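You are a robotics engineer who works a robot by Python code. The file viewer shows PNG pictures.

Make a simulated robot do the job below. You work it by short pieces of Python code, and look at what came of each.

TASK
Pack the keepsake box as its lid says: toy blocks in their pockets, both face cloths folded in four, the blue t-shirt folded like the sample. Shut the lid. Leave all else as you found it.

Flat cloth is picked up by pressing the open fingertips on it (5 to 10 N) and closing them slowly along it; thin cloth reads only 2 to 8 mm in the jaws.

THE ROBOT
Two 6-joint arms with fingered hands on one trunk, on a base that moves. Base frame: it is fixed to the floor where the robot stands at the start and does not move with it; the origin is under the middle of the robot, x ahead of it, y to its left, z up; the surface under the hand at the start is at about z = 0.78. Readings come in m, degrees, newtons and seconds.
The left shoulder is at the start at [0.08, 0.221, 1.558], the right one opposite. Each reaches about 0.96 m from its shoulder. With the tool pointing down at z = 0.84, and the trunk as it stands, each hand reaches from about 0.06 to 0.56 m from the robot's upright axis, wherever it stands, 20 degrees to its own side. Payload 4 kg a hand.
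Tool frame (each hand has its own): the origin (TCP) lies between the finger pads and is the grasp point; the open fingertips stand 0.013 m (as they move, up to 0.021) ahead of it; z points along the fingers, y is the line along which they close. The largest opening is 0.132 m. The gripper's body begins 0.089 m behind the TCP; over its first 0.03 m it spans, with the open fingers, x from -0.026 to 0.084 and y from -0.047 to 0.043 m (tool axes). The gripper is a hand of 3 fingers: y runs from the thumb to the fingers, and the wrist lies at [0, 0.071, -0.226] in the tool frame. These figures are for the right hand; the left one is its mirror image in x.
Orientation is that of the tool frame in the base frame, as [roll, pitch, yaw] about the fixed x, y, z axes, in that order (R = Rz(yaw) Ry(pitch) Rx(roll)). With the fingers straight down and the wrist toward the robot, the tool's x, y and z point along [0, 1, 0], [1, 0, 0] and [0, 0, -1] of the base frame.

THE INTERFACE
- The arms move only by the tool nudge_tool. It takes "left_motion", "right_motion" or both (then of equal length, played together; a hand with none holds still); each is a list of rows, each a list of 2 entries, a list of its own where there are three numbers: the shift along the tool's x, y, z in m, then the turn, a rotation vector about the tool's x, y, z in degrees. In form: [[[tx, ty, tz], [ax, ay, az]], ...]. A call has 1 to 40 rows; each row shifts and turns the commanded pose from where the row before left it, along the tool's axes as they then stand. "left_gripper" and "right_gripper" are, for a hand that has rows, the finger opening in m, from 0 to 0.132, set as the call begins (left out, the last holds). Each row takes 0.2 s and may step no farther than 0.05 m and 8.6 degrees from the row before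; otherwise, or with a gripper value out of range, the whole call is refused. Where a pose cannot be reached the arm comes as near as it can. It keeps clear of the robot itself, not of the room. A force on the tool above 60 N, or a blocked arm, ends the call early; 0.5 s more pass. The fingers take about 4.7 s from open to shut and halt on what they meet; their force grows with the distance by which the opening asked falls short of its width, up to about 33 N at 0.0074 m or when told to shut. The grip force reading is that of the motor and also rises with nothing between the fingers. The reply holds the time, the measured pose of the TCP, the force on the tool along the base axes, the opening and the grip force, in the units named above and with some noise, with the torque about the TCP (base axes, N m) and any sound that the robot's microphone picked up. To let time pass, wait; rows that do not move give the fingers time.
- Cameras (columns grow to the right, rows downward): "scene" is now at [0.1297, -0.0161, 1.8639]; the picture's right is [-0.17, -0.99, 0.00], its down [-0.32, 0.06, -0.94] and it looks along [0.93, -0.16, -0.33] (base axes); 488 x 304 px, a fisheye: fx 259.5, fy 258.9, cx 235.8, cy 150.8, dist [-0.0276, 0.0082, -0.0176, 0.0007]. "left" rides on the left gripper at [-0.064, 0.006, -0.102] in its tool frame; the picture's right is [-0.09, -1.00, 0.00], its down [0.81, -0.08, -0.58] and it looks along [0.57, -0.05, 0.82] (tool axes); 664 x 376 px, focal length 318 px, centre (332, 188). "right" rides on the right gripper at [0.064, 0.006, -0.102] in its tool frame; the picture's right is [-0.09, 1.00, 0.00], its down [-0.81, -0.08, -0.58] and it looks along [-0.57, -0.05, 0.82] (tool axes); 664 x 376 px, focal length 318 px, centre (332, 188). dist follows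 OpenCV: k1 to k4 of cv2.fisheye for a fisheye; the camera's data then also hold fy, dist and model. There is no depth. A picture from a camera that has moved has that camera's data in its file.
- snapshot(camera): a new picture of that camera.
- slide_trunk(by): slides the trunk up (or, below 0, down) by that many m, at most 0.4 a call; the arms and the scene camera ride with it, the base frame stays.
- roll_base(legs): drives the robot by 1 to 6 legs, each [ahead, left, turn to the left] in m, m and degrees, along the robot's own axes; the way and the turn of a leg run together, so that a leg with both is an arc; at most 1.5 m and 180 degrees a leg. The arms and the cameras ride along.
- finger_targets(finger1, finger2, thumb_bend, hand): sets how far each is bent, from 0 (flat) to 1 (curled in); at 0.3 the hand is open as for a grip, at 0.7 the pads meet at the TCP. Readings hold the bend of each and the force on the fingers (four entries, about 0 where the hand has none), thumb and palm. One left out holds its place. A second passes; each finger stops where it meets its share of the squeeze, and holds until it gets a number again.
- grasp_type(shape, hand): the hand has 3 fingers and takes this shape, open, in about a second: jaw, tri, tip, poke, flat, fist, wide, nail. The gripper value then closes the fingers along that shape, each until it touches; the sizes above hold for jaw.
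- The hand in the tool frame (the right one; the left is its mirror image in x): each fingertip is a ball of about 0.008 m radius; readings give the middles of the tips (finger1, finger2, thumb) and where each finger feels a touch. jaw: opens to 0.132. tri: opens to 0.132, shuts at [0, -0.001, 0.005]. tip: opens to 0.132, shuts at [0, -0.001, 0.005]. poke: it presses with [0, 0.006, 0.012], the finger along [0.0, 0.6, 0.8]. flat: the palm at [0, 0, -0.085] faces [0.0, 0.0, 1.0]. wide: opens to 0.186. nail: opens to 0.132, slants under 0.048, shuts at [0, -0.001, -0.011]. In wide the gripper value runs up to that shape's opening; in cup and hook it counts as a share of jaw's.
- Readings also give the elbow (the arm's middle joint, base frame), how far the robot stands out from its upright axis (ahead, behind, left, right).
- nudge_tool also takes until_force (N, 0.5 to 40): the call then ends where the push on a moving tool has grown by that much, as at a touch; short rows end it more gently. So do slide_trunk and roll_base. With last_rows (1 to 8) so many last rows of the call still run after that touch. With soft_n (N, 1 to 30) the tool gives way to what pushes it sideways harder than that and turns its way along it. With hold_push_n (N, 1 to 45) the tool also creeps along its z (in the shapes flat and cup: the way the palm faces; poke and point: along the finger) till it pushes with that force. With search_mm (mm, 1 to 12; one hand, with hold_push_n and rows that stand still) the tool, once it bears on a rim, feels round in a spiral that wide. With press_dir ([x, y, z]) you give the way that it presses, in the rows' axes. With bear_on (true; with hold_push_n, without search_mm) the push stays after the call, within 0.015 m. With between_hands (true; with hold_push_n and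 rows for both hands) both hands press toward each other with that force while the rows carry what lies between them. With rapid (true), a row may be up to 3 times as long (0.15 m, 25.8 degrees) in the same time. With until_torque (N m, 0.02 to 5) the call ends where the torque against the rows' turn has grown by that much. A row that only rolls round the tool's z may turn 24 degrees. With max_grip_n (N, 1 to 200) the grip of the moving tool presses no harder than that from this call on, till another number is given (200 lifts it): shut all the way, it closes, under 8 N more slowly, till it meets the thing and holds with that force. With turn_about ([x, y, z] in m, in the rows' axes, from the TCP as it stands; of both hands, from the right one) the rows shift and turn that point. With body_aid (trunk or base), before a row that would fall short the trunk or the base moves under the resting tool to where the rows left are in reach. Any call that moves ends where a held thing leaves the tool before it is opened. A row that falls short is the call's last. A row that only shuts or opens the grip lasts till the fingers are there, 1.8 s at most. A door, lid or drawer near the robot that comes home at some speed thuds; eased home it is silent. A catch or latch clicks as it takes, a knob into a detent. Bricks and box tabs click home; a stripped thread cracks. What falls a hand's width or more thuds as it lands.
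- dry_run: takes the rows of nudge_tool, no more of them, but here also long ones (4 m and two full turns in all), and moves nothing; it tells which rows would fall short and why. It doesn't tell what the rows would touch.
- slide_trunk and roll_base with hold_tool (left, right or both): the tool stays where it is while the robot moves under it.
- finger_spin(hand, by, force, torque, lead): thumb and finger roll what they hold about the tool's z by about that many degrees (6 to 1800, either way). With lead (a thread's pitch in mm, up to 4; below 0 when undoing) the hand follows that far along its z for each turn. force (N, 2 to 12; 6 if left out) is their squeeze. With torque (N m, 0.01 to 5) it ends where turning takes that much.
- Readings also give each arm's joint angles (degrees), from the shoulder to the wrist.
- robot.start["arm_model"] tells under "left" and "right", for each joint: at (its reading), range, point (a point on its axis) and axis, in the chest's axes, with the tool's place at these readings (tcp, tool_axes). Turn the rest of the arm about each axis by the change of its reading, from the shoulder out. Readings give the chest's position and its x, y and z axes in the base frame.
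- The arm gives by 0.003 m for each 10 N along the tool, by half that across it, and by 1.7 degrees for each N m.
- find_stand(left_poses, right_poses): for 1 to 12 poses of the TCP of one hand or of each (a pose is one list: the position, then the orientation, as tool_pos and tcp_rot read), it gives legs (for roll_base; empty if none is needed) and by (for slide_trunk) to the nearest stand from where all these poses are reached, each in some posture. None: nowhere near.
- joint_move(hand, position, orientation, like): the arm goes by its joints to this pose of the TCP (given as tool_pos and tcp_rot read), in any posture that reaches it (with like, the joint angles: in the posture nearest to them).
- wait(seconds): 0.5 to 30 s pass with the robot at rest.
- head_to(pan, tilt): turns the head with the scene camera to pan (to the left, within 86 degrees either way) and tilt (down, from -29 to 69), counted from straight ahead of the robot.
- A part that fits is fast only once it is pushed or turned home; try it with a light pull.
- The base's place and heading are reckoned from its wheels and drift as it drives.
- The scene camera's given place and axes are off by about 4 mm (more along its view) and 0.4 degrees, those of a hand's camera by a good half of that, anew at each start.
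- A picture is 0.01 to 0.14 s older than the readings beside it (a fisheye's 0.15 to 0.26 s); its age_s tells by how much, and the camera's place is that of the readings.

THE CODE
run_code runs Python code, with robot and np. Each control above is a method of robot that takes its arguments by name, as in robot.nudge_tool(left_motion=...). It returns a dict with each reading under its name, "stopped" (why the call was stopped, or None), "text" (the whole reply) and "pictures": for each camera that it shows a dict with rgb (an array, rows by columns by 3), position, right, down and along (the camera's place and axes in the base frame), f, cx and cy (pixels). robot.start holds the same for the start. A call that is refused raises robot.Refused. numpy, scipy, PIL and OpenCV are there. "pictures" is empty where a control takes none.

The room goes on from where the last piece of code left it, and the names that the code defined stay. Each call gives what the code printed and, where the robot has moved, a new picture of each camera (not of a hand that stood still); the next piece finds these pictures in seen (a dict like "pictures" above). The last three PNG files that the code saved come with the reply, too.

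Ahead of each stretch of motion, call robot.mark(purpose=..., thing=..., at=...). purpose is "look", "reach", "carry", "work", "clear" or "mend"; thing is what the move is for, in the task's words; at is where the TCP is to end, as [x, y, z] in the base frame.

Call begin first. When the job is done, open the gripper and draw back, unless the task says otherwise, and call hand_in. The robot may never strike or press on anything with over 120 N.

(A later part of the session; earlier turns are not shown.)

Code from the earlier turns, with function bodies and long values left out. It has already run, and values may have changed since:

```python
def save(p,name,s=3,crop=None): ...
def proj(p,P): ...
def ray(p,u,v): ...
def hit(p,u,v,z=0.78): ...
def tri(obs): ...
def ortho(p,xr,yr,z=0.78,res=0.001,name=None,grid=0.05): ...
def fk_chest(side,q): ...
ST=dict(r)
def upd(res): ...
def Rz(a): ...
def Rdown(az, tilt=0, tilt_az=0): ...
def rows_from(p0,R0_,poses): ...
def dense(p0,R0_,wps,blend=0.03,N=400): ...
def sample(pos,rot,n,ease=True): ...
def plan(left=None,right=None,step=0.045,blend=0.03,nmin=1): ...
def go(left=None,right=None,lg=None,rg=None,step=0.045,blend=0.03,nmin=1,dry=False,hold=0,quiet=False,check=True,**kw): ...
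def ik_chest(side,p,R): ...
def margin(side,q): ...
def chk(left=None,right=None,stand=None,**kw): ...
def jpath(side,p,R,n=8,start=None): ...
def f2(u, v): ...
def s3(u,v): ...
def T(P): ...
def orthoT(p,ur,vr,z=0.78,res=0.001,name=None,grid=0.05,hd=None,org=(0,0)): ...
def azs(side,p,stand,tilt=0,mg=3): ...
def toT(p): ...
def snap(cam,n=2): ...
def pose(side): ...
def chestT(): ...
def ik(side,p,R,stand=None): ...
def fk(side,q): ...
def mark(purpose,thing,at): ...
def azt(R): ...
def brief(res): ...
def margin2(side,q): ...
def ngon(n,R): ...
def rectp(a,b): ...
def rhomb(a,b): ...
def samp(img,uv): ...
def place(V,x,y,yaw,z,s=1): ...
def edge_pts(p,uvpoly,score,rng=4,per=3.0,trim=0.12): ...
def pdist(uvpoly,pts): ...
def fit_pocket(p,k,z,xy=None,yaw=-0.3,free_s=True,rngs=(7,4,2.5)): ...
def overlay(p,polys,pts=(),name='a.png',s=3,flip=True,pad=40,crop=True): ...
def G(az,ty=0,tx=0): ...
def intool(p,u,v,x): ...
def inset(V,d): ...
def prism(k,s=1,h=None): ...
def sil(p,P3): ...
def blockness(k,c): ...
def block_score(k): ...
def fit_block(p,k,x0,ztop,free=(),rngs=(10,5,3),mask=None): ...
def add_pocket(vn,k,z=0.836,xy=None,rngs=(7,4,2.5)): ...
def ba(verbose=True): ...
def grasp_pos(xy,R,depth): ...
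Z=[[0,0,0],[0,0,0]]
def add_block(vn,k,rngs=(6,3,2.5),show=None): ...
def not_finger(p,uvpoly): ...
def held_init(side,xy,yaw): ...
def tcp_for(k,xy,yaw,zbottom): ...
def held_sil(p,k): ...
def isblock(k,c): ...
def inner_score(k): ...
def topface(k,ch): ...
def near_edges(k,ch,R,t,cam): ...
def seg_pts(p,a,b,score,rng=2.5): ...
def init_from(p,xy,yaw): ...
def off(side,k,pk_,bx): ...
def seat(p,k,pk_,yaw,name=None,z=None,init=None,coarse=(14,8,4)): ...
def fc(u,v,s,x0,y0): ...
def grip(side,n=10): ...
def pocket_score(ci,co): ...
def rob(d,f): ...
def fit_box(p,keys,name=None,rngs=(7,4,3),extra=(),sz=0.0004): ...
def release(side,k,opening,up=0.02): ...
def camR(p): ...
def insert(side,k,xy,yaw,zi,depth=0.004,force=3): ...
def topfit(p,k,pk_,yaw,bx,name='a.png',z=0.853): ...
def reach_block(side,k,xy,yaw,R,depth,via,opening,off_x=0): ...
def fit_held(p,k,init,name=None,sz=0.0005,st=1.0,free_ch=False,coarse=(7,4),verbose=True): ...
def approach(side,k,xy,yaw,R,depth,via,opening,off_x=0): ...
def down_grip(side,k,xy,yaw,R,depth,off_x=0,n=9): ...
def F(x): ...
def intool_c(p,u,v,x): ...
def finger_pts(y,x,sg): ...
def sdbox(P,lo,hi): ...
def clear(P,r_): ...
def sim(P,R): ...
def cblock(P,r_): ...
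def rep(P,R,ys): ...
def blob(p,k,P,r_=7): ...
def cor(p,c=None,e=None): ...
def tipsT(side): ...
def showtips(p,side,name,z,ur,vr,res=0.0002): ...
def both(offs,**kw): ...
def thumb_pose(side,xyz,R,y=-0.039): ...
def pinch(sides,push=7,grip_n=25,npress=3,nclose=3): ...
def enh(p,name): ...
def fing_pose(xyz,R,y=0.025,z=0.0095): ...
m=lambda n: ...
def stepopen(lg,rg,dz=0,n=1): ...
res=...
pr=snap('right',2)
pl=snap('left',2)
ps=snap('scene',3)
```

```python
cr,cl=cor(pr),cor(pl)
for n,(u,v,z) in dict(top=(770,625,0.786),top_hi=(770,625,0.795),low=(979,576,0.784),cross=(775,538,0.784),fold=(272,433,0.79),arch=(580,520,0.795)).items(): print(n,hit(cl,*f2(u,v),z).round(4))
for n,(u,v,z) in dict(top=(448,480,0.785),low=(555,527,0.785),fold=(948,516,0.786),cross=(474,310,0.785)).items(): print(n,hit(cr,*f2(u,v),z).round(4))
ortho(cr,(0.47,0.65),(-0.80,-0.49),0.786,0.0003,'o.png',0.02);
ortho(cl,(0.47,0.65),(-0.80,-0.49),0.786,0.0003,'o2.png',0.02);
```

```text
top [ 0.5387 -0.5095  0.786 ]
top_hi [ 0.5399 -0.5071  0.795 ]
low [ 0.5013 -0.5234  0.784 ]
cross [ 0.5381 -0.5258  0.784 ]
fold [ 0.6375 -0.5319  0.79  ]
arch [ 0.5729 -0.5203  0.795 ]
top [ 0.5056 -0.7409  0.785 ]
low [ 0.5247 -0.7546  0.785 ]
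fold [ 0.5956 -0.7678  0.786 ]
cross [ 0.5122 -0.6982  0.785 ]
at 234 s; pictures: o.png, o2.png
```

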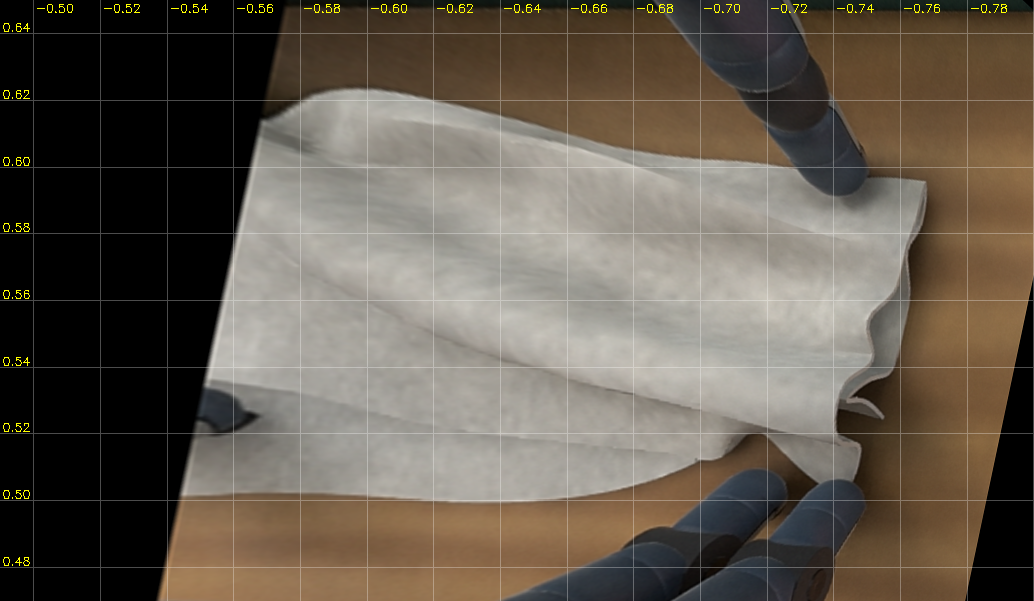

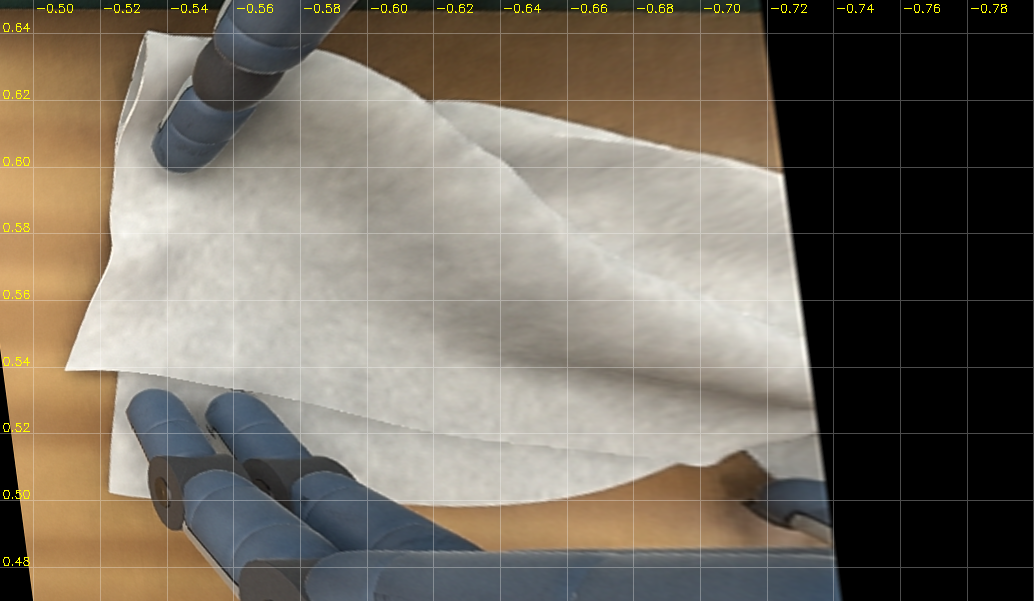

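```python
def ball_pose(side,xyz,R,op=0.03):
    x=-0.012 if side=='left' else 0.012
    return (np.array(xyz)-R.apply([x,op/2+0.008,0.0045]),R)
RL=G(-178,20,8); RR=G(173,-20,8)
PL,RL0=pose('left'); PR,RR0=pose('right')
Lp=[(PL+[0,0,0.022],RL0),ball_pose('left',(0.546,-0.5165,0.812),RL),ball_pose('left',(0.546,-0.5165,0.7965),RL)]
Rp=[(PR+[0,0,0.03],RR0),ball_pose('right',(0.508,-0.662,0.815),RR),ball_pose('right',(0.508,-0.662,0.7965),RR)]
mark('mend','white face cloth',Lp[-1][0])
go(Lp[:1],Rp[:1],step=0.02,quiet=True)
go(Lp[1:],Rp[1:],lg=0.03,rg=0.03,step=0.015,blend=0.01)
print(tipsT('left').round(4),tipsT('right').round(4))
pr=snap('right',2); pl=snap('left',2)
showtips(pl,'left','l.png',0.785,(0.48,0.62),(-0.62,-0.48)); showtips(pr,'right','r.png',0.785,(0.47,0.61),(-0.76,-0.60))
```

```text
Traceback (most recent call last):
  File "code124", line 11, in <module>
    go(Lp[1:],Rp[1:],lg=0.03,rg=0.03,step=0.015,blend=0.01)
    ~~^^^^^^^^^^^^^^^^^^^^^^^^^^^^^^^^^^^^^^^^^^^^^^^^^^^^^
  File "code5", line 71, in go
    if 'every row is in reach' not in t: raise RuntimeError(t)
                                         ^^^^^^^^^^^^^^^^^^^^^
RuntimeError: left hand would fall short: row 7, 8 (row 7: joint 6 at its end (1 is at the shoulder); short by 0.003 m and 2.0 degrees; another posture of the arm reaches the last pose; with body_aid the robot looks for a place from which the rows are in reach)
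left fingertips at the last pose, as now bent (base frame): [[0.668, -0.322, 0.794], [0.674, -0.344, 0.802], [0.744, -0.306, 0.809]]
right fingertips at the last pose, as now bent (base frame): [[0.667, -0.47, 0.793], [0.663, -0.448, 0.801], [0.759, -0.441, 0.812]]
at 235 s; pictures: scene, right, left
```

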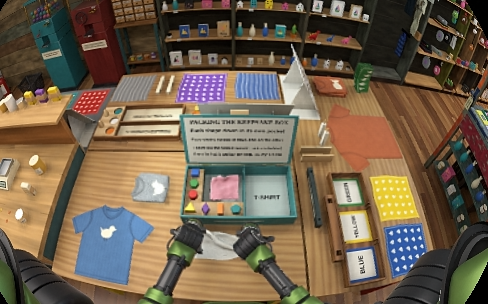

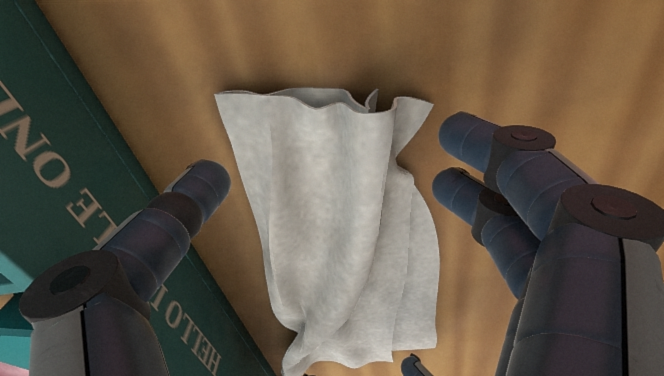

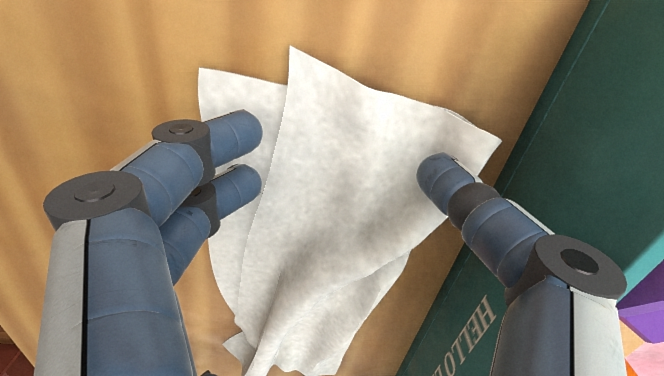

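```python
pr=snap('right',2); pl=snap('left',2); cr,cl=cor(pr),cor(pl)
print(tri([(cr,391.5,361),(cl,289.5,45.5)]),tri([(cr,437,347),(cl,198.5,68)]))
for az in (-165,-155,-145):
    RL=G(az,18,8)
    chk([ball_pose('left',(0.546,-0.5165,0.812),RL),ball_pose('left',(0.546,-0.5165,0.7925),RL),ball_pose('left',(0.506,-0.5165,0.7925),RL)],step=0.02)
    print(robot.dry_run(**plan([ball_pose('left',(0.546,-0.5165,0.812),RL),ball_pose('left',(0.546,-0.5165,0.7925),RL),ball_pose('left',(0.506,-0.5165,0.7925),RL)],step=0.02)[0])['text'][:200])
```

```text
(array([ 0.54110968, -0.50838353,  0.78381561]), [0.0012477541174906507, 0.0012477541174907181]) (array([ 0.50214084, -0.5223147 ,  0.78271775]), [0.00019207541581221029, 0.00019207541581217247])
left margins [21, 22, 22, 21, 21, 20, 19, 19, 20, 21] end [  -5.  -21.    0.   89.   -5.  -18. -150.]
every row is in reach
left fingertips at the last pose, as now bent (base frame): [[0.632, -0.337, 0.79], [0.643, -0.357, 0.797], [0.702, -0.305, 0.805]]
left margins [22, 25, 28, 32, 35, 39, 43, 49, 48, 47, 45, 44] end [ -10.  -22.    0.   90.  -35.  -23. -112.]
every row is in reach
left fingertips at the last pose, as now bent (base frame): [[0.633, -0.339, 0.79], [0.648, -0.357, 0.797], [0.697, -0.295, 0.804]]
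left margins [23, 27, 32, 37, 41, 47, 50, 50, 49, 49, 48, 47, 45, 44] end [-15. -21.   0.  90. -50. -32. -91.]
every row is in reach
left fingertips at the last pose, as now bent (base frame): [[0.635, -0.341, 0.79], [0.652, -0.356, 0.797], [0.69, -0.286, 0.805]]
at 235 s; pictures: scene
```

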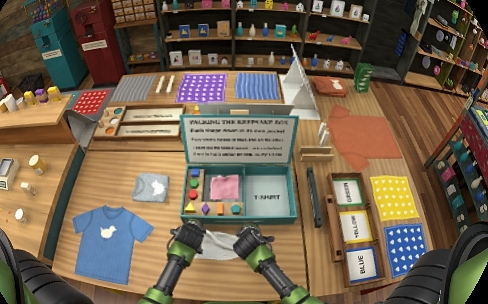

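```python
RL=G(-162,18,8)
Lp=[ball_pose('left',(0.547,-0.516,0.812),RL),ball_pose('left',(0.547,-0.516,0.7965),RL)]
Rp=[ball_pose('right',(0.508,-0.660,0.818),RR),ball_pose('right',(0.508,-0.660,0.7965),RR)]
go(Lp,Rp,lg=0.03,rg=0.03,step=0.015,blend=0.01)
print(tipsT('left').round(4),tipsT('right').round(4))
pr=snap('right',2); pl=snap('left',2)
showtips(pl,'left','l.png',0.785,(0.48,0.62),(-0.62,-0.48)); showtips(pr,'right','r.png',0.785,(0.47,0.61),(-0.76,-0.60))
```

```text
t=237.9 stopped=None chest [ 0.137 -0.682  1.53 ]
 L pos [ 0.5718 -0.5193  0.8073] az,tilt (-162.0, 19.5) F [-0.1 -0.4  1.4] open 0.0287 grip 0.0 q [-5.4, -16.3, 0.0, 87.0, -12.1, -20.5, -141.9]
 R pos [ 0.5312 -0.6522  0.8091] az,tilt (173.2, 21.8) F [-0.1 -0.7  0.3] open 0.0304 grip 0.1 q [-41.7, -11.0, 0.0, 82.3, -45.8, -31.9, -93.9]
[[ 0.5494 -0.5164  0.7963]
 [ 0.5546 -0.5383  0.8027]
 [ 0.5955 -0.5127  0.806 ]] [[ 0.5087 -0.6598  0.7969]
 [ 0.5104 -0.6363  0.8056]
 [ 0.5555 -0.6537  0.8083]]
at 238 s; pictures: scene, right, left, l.png, r.png
```

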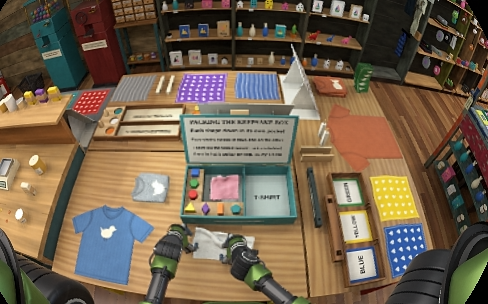

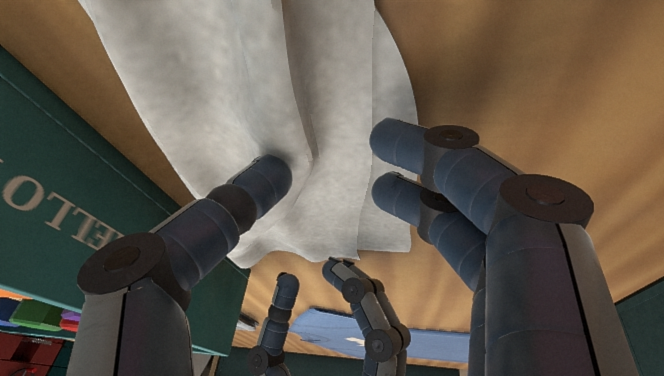

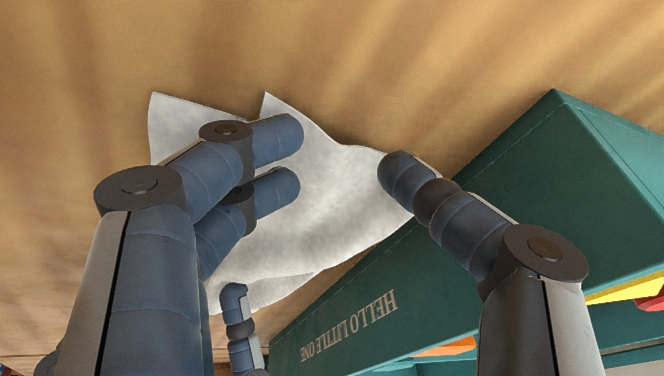

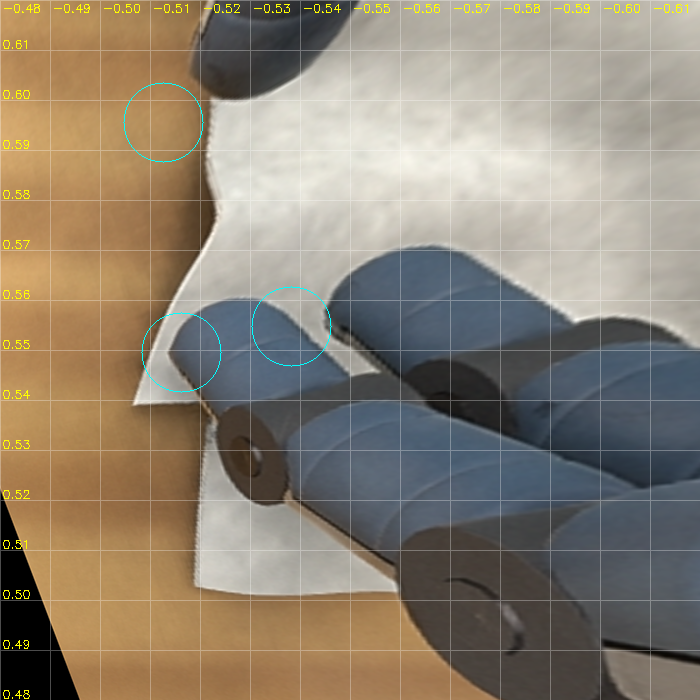

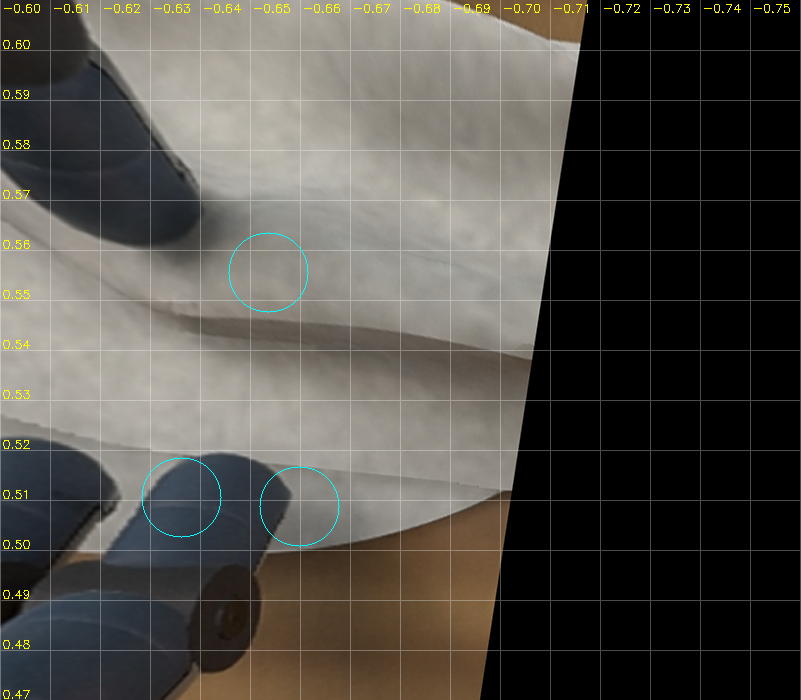

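```python
PL,RL=pose('left'); PR,RR=pose('right')
dl=np.array([-0.002,0,-0.0062]); dr=np.array([0,0,-0.0066])
L=[(PL+dl*0.5,RL),(PL+dl,RL),(PL+dl,RL)]+[(PL+dl+[-0.0065*k,0,0],RL) for k in range(1,7)]
Rr=[(PR+dr*0.5,RR)]+[(PR+dr,RR)]*8
mark('mend','white face cloth',L[-1][0])
brief(upd(robot.nudge_tool(left_motion=rows_from(PL,RL,L),right_motion=rows_from(PR,RR,Rr))))
print(tipsT('left').round(4),tipsT('right').round(4))
pr=snap('right',2); pl=snap('left',2); save(pr['rgb'][::-1,::-1],'r.png',2); save(pl['rgb'][::-1,::-1],'l.png',2)
ps=snap('scene',3); ortho(cor(ps),(0.40,0.68),(-0.82,-0.42),0.785,0.0004,'o.png',0.02);
```

```text
t=240.2 stopped=None chest [ 0.136 -0.682  1.53 ]
 L pos [ 0.5309 -0.5185  0.8016] az,tilt (-162.0, 19.5) F [ 1.7 -0.7  2.7] open 0.0291 grip 0.0 q [-6.3, -21.5, 0.0, 89.6, -15.7, -18.3, -137.7]
 R pos [ 0.5304 -0.652   0.8024] az,tilt (173.2, 21.8) F [ 0.1 -0.7  0.9] open 0.0308 grip 0.1 q [-41.8, -10.5, 0.0, 80.6, -47.2, -31.1, -92.2]
[[ 0.5086 -0.5156  0.7906]
 [ 0.5138 -0.5375  0.797 ]
 [ 0.5547 -0.5119  0.8003]] [[ 0.5079 -0.6596  0.7902]
 [ 0.5096 -0.6362  0.7989]
 [ 0.5547 -0.6536  0.8016]]
at 240 s; pictures: scene, right, left, r.png, l.png, o.png
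```

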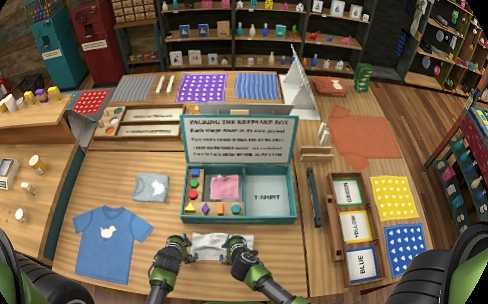

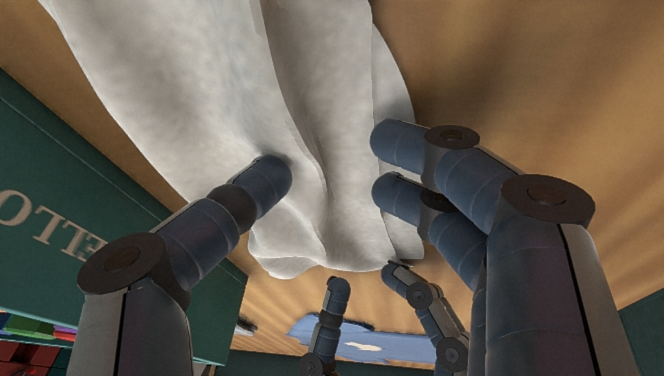

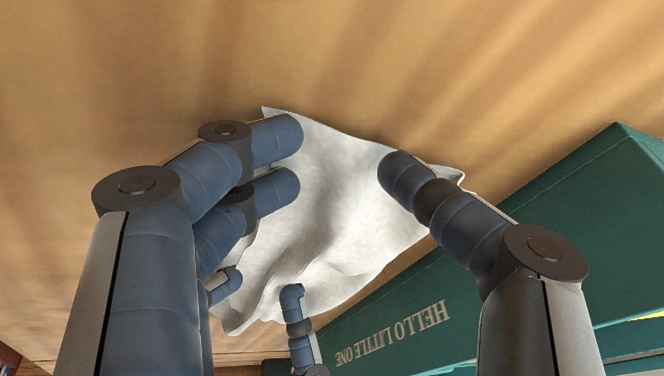

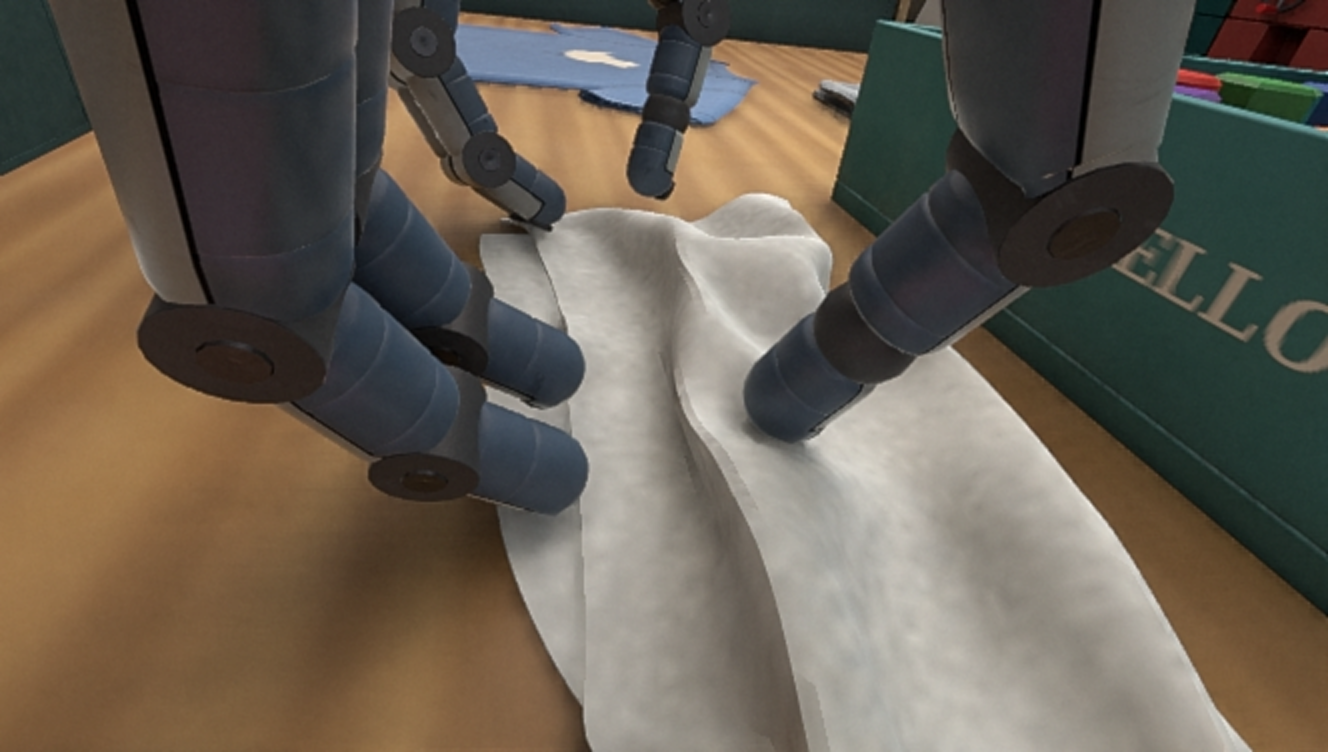

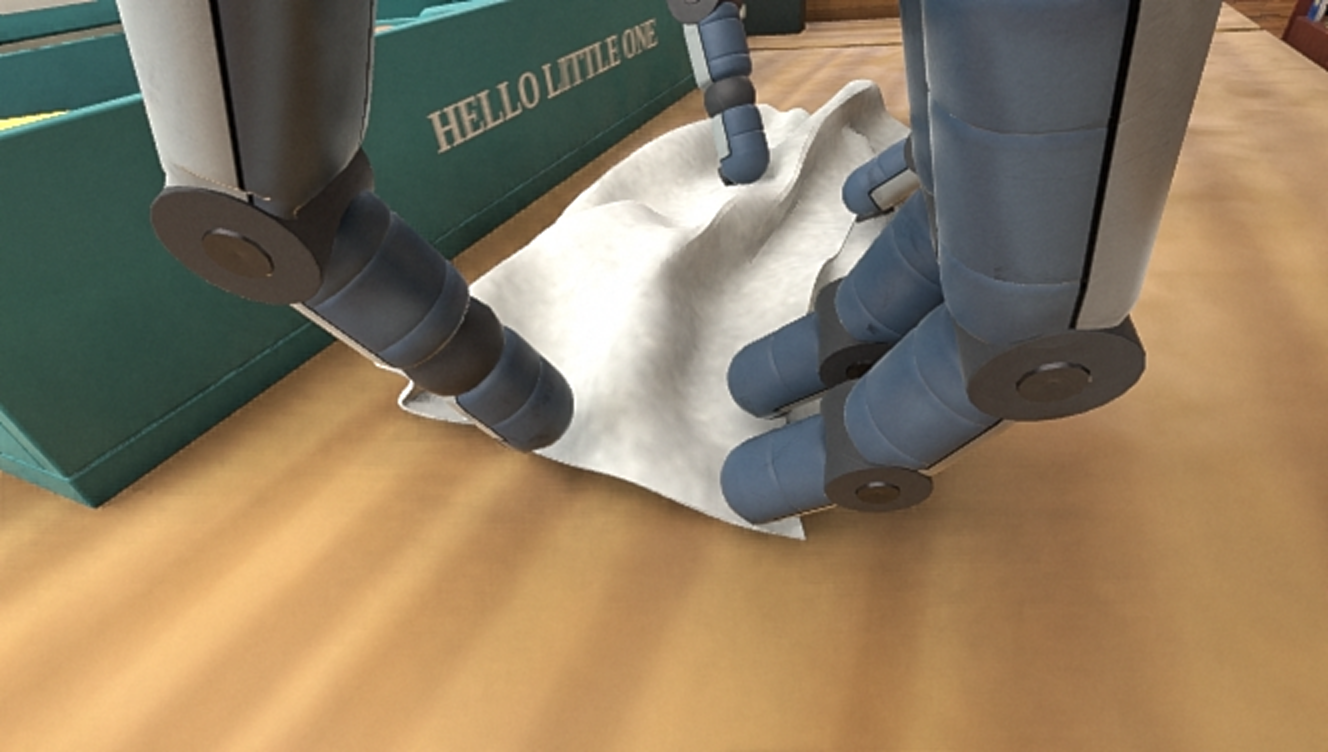

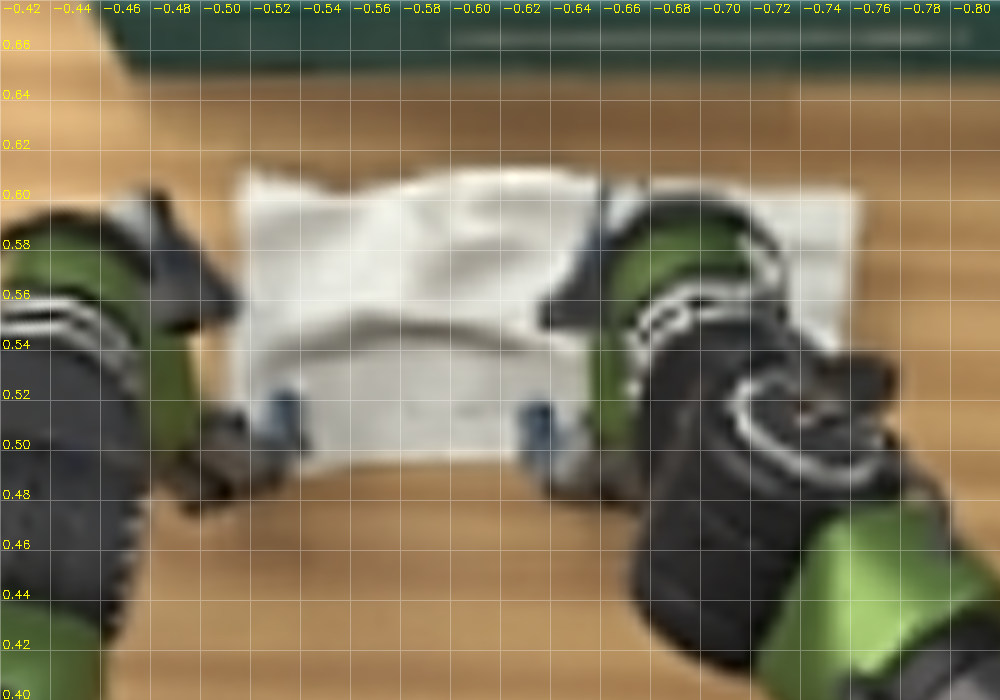

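```python
PL,RL0=pose('left'); PR,RR0=pose('right')
RL=G(-175,30,5); RR=G(170,-30,0)
Lp=[(PL+[0,0,0.03],RL0),ball_pose('left',(0.506,-0.64,0.825),RL,0),ball_pose('left',(0.506,-0.660,0.812),RL,0),ball_pose('left',(0.506,-0.660,0.797),RL,0)]
Rp=[(PR+[0,0,0.03],RR0),ball_pose('right',(0.574,-0.712,0.835),RR,0),ball_pose('right',(0.574,-0.712,0.812),RR,0),ball_pose('right',(0.574,-0.712,0.798),RR,0)]
chk(Lp,Rp,step=0.02)
go(Lp,Rp,step=0.02,blend=0.012,dry=True);
```

```text
left margins [33, 35, 31, 29, 28, 27, 26, 25, 23, 30, 36, 38] end [ -26.  -17.    0.   85.   -7.  -15. -133.]
right margins [55, 54, 54, 54, 54, 49, 42, 35, 32, 30, 30, 29] end [ -19.   -7.    0.   78.    3.  -22. -142.]
12 rows: every row is in reach
left fingertips at the last pose, as now bent (base frame): [[0.676, -0.471, 0.795], [0.682, -0.491, 0.807], [0.721, -0.462, 0.806]]
right fingertips at the last pose, as now bent (base frame): [[0.756, -0.495, 0.797], [0.753, -0.475, 0.809], [0.801, -0.479, 0.804]]
at 240 s; pictures: scene
```

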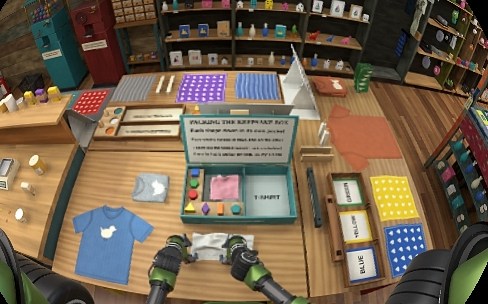

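```python
mark('mend','white face cloth',Lp[-1][0])
go([(PL+[0,0,0.025],RL0)],[(PR+[0,0,0.025],RR0)],step=0.025,quiet=True)
go(Lp[1:],Rp[1:],lg=0,rg=0,step=0.02,blend=0.012,max_grip_n=20)
print(tipsT('left').round(4),tipsT('right').round(4))
pr=snap('right',2); pl=snap('left',2)
showtips(pl,'left','l.png',0.785,(0.47,0.62),(-0.78,-0.60)); showtips(pr,'right','r.png',0.785,(0.47,0.62),(-0.78,-0.60))
ps=snap('scene',3); ortho(cor(ps),(0.40,0.68),(-0.82,-0.42),0.785,0.0004,'o.png',0.02);
```

```text
t=244.0 stopped=None chest [ 0.136 -0.683  1.53 ]
 L pos [ 0.5142 -0.668   0.8069] az,tilt (-175.2, 30.5) F [ 1.5 -0.5  1.9] open 0.0000 grip 2.9 q [-26.9, -17.5, 0.0, 84.9, -9.7, -14.5, -130.4]
 R pos [ 0.5838 -0.7059  0.8081] az,tilt (169.8, 29.8) F [ 0.8 -1.   1. ] open 0.0000 grip 20.0 q [-19.6, -8.1, 0.0, 78.7, 1.0, -21.9, -139.8]
[[ 0.5109 -0.6604  0.7964]
 [ 0.5112 -0.681   0.8081]
 [ 0.5196 -0.6698  0.8035]] [[ 0.5805 -0.7134  0.7987]
 [ 0.584  -0.6935  0.8106]
 [ 0.585  -0.7041  0.8067]]
at 244 s; pictures: scene, right, left, l.png, r.png, o.png
```

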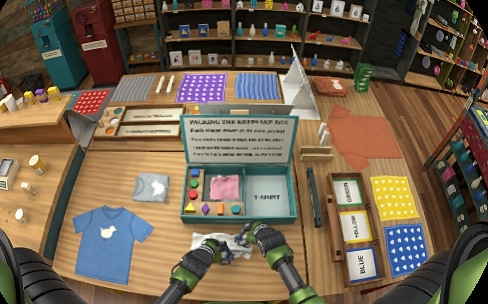

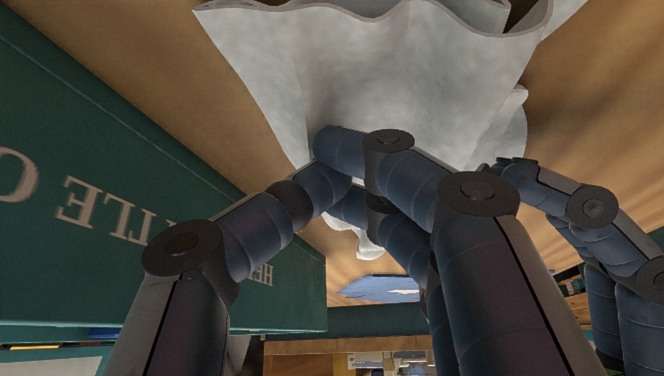

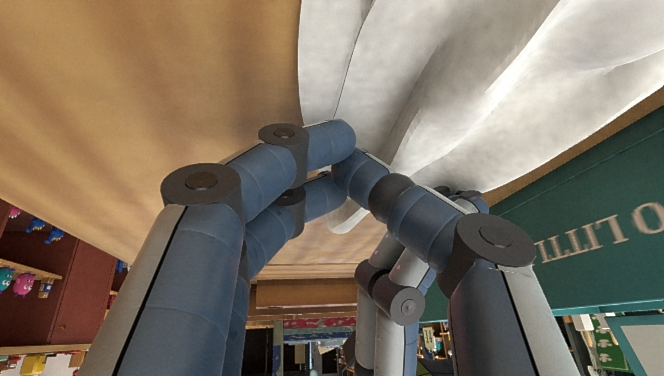

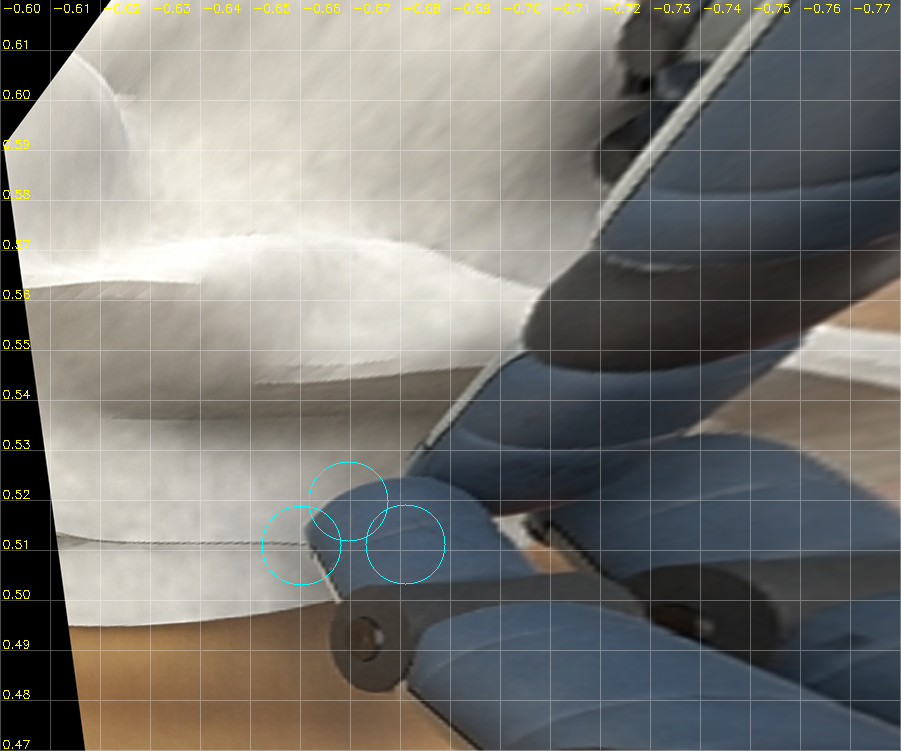

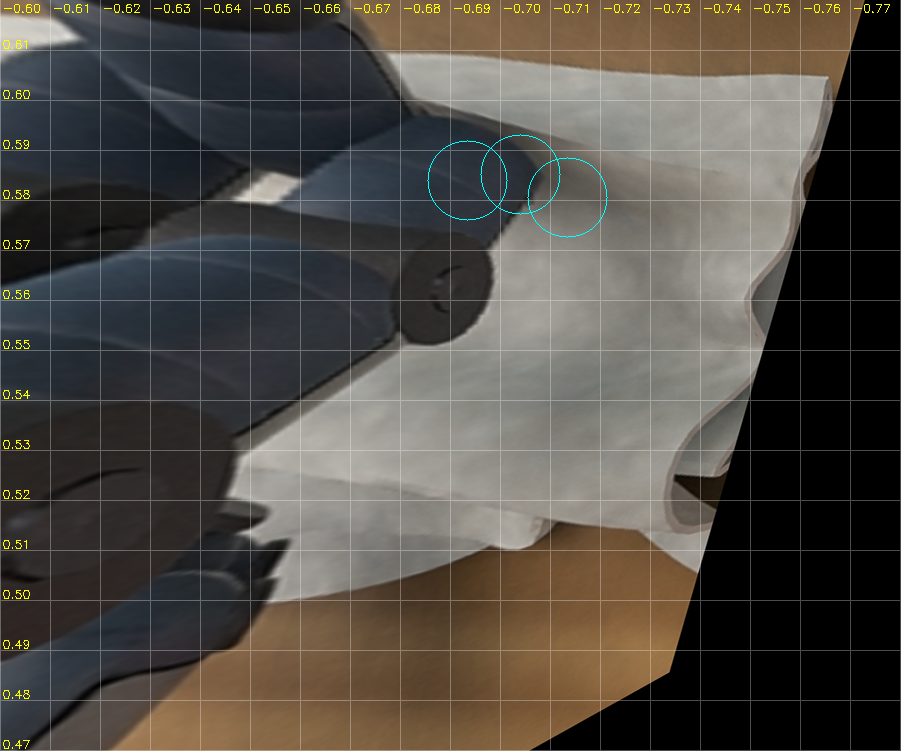

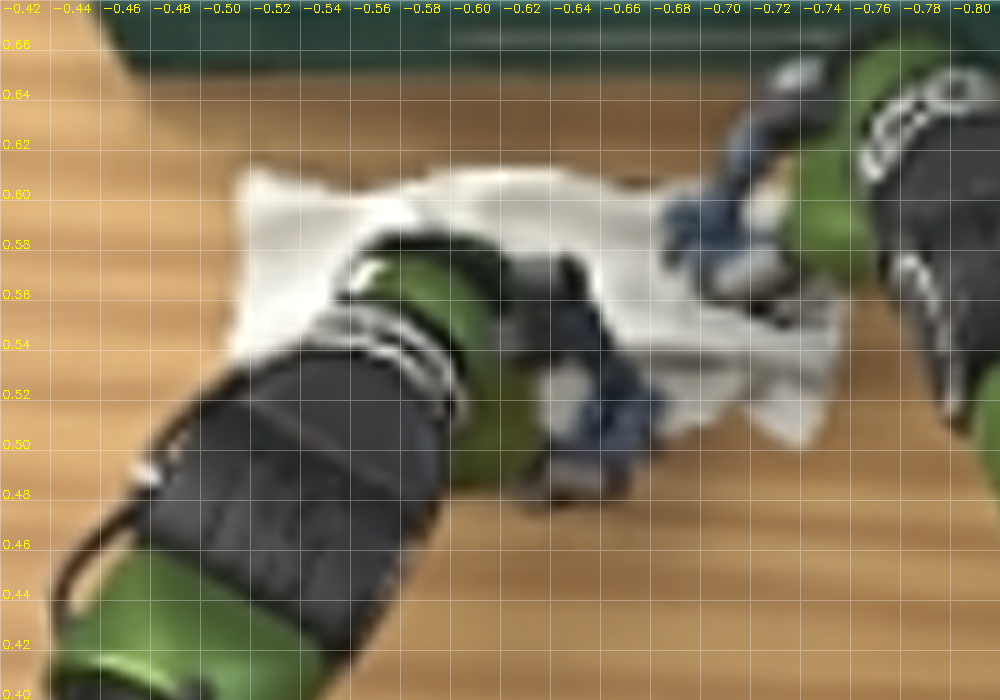

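```python
PL,RL=pose('left'); PR,RR=pose('right')
dl=np.array([-0.007,0.008,-0.0076]); dr=np.array([-0.004,0,-0.0085])
L=[(PL+dl*[1,1,0.2],RL),(PL+dl*[1,1,0.7],RL),(PL+dl,RL),(PL+dl,RL)]+[(PL+dl+np.array([-0.031,0.014,0])*k/6,RL) for k in range(1,7)]
Rr=[(PR+dr*[1,1,0.4],RR),(PR+dr*[1,1,0.8],RR)]+[(PR+dr,RR)]*8
mark('mend','white face cloth',L[-1][0])
brief(upd(robot.nudge_tool(left_motion=rows_from(PL,RL,L),right_motion=rows_from(PR,RR,Rr))))
print(tipsT('left').round(4),tipsT('right').round(4))
pr=snap('right',2); pl=snap('left',2); save(pr['rgb'][::-1,::-1],'r.png',2); save(pl['rgb'][::-1,::-1],'l.png',2)
ps=snap('scene',3); ortho(cor(ps),(0.40,0.68),(-0.82,-0.42),0.785,0.0004,'o.png',0.02);
```

```text
t=246.7 stopped=None chest [ 0.136 -0.683  1.53 ]
 L pos [ 0.4767 -0.6454  0.7996] az,tilt (-175.3, 30.3) F [ 2.6 -0.   3.3] open 0.0000 grip 19.8 q [-25.9, -22.8, 0.0, 87.1, -8.4, -11.2, -132.2]
 R pos [ 0.5796 -0.7057  0.7998] az,tilt (169.8, 29.8) F [-0.4 -0.9  2.8] open 0.0000 grip 19.6 q [-19.9, -8.0, 0.0, 77.0, 0.4, -20.4, -139.0]
[[ 0.4769 -0.6367  0.7905]
 [ 0.4762 -0.6583  0.8014]
 [ 0.4795 -0.6461  0.7984]] [[ 0.5764 -0.7132  0.7904]
 [ 0.5798 -0.6933  0.8023]
 [ 0.5807 -0.7055  0.7985]]
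at 249 s; pictures: scene, right, left, r.png, l.png, o.png
```

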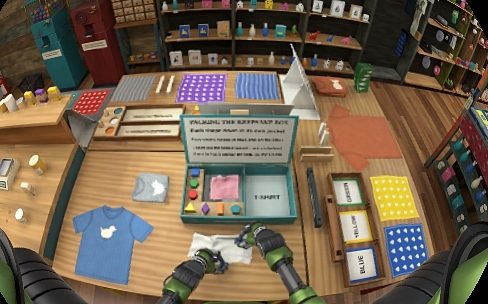

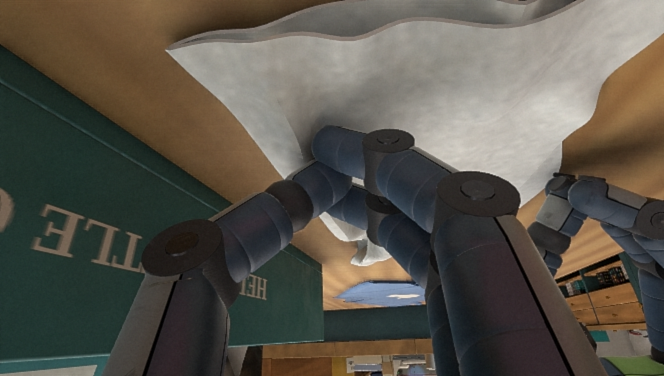

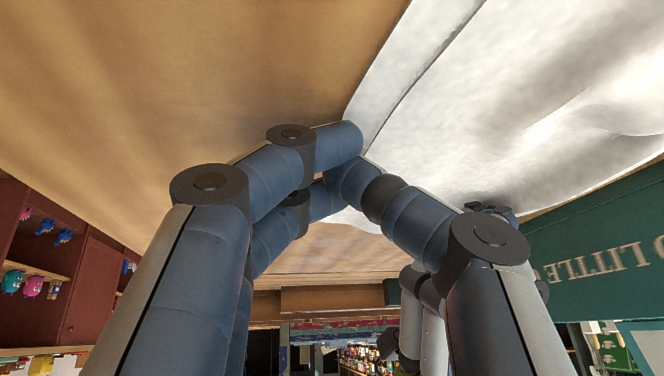

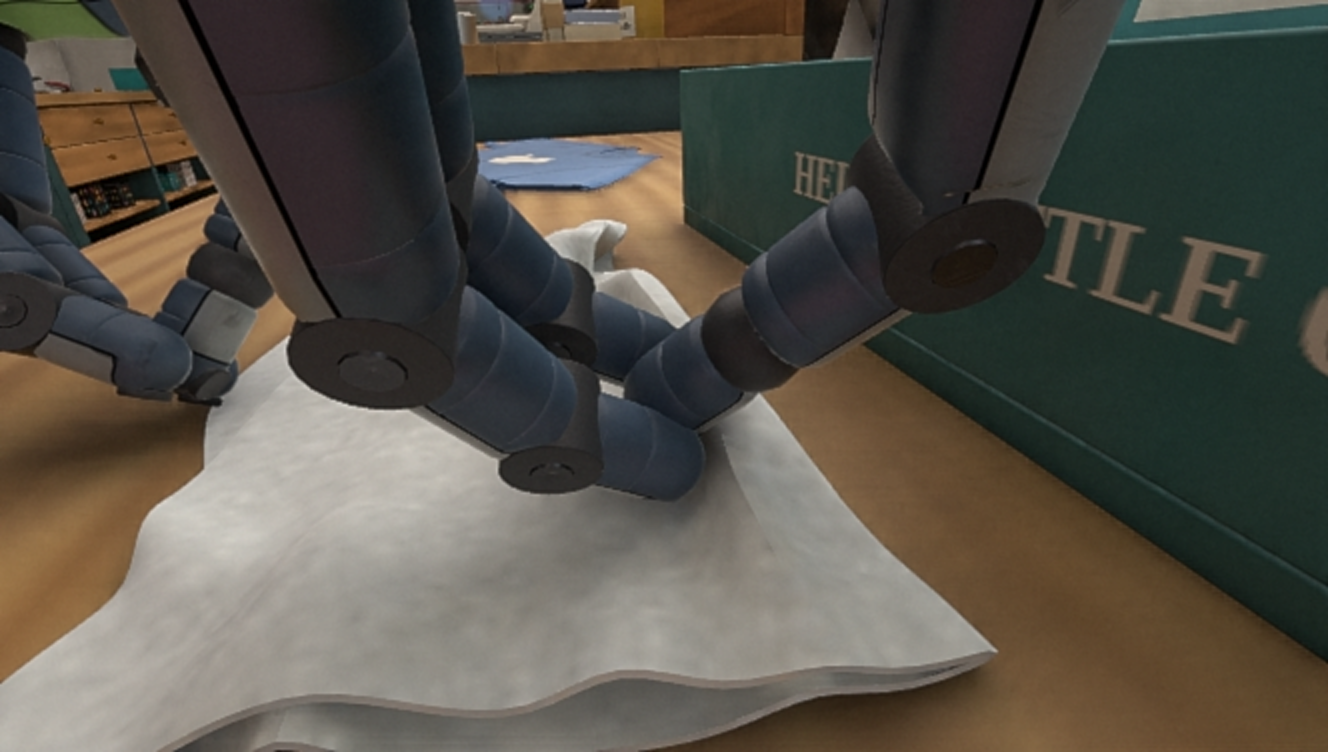

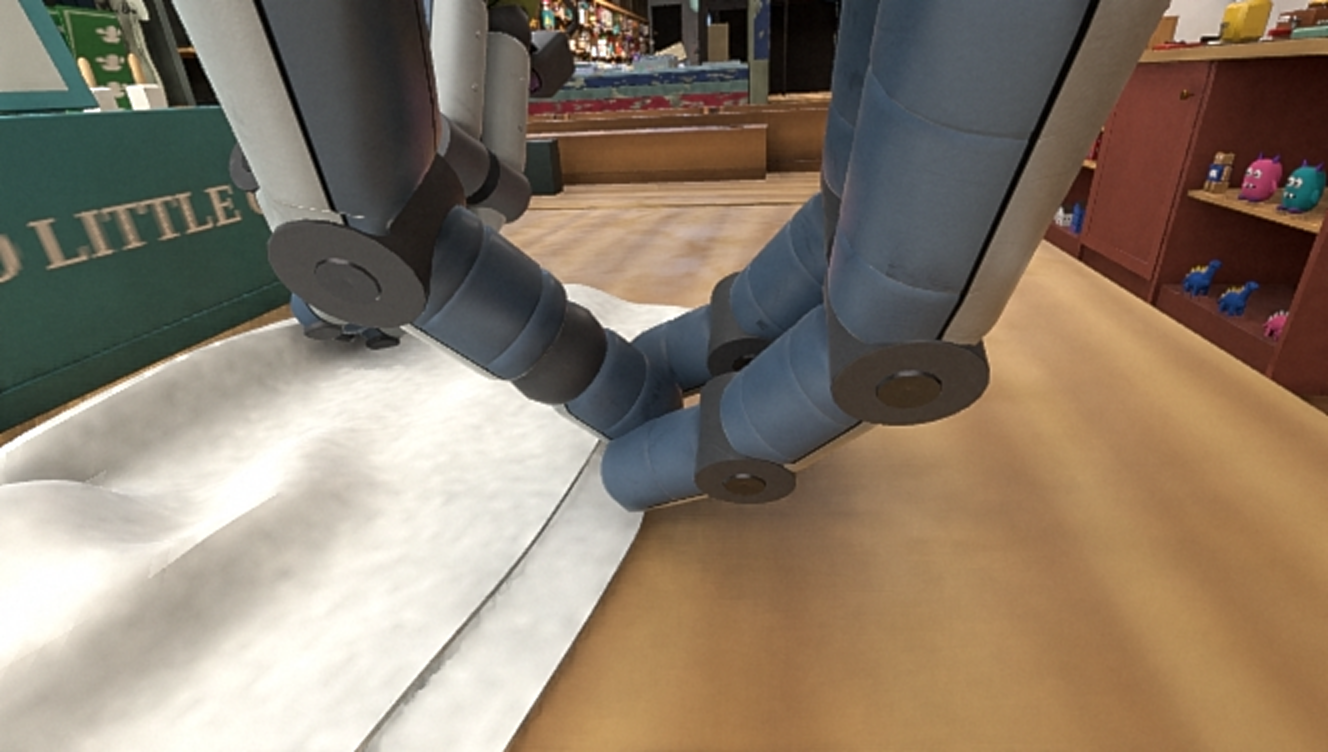

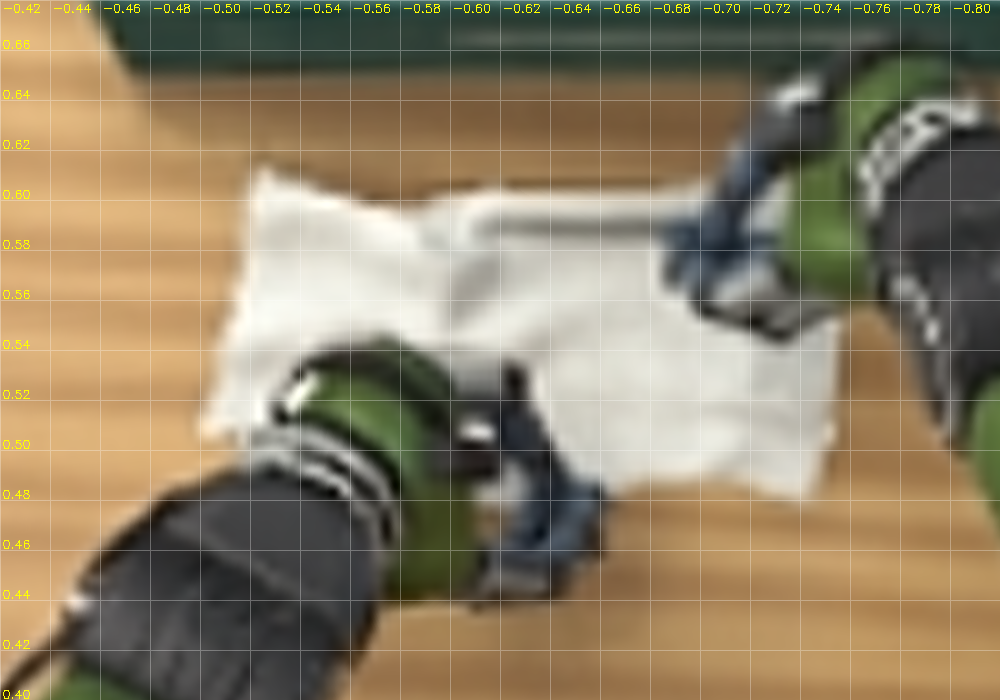

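```python
PL,RL0=pose('left'); PR,RR0=pose('right')
mark('clear','white face cloth',[0.535,-0.75,0.86])
go([(PL+[0,0,0.02],RL0)],[(PR+[0,0,0.02],RR0)],step=0.025,quiet=True)
Lp=[(np.array([0.535,-0.51,0.865]),G(-160,5))]; Rp=[(np.array([0.535,-0.75,0.865]),G(160,-5))]
go(Lp,Rp,lg=0.042,rg=0.042,step=0.03)
pr=snap('right',3); pl=snap('left',3); save(pr['rgb'][::-1,::-1],'r.png',2); save(pl['rgb'][::-1,::-1],'l.png',2)
ortho(cor(pr),(0.44,0.65),(-0.80,-0.47),0.786,0.0003,'o.png',0.02);
```

```text
t=252.1 stopped=None chest [ 0.136 -0.682  1.53 ]
 L pos [ 0.5352 -0.5098  0.8647] az,tilt (-159.9, 5.3) F [ 0.3 -0.5 -0.1] open 0.0410 grip 0.1 q [-12.1, -18.6, 0.0, 102.7, -21.7, -49.1, -136.9]
 R pos [ 0.5358 -0.7498  0.865 ] az,tilt (160.0, 5.1) F [ 0.6 -0.3 -0.2] open 0.0422 grip 0.1 q [-32.7, -12.6, 0.0, 97.9, -33.0, -59.8, -114.9]
at 252 s; pictures: scene, right, left, r.png, l.png, o.png
```

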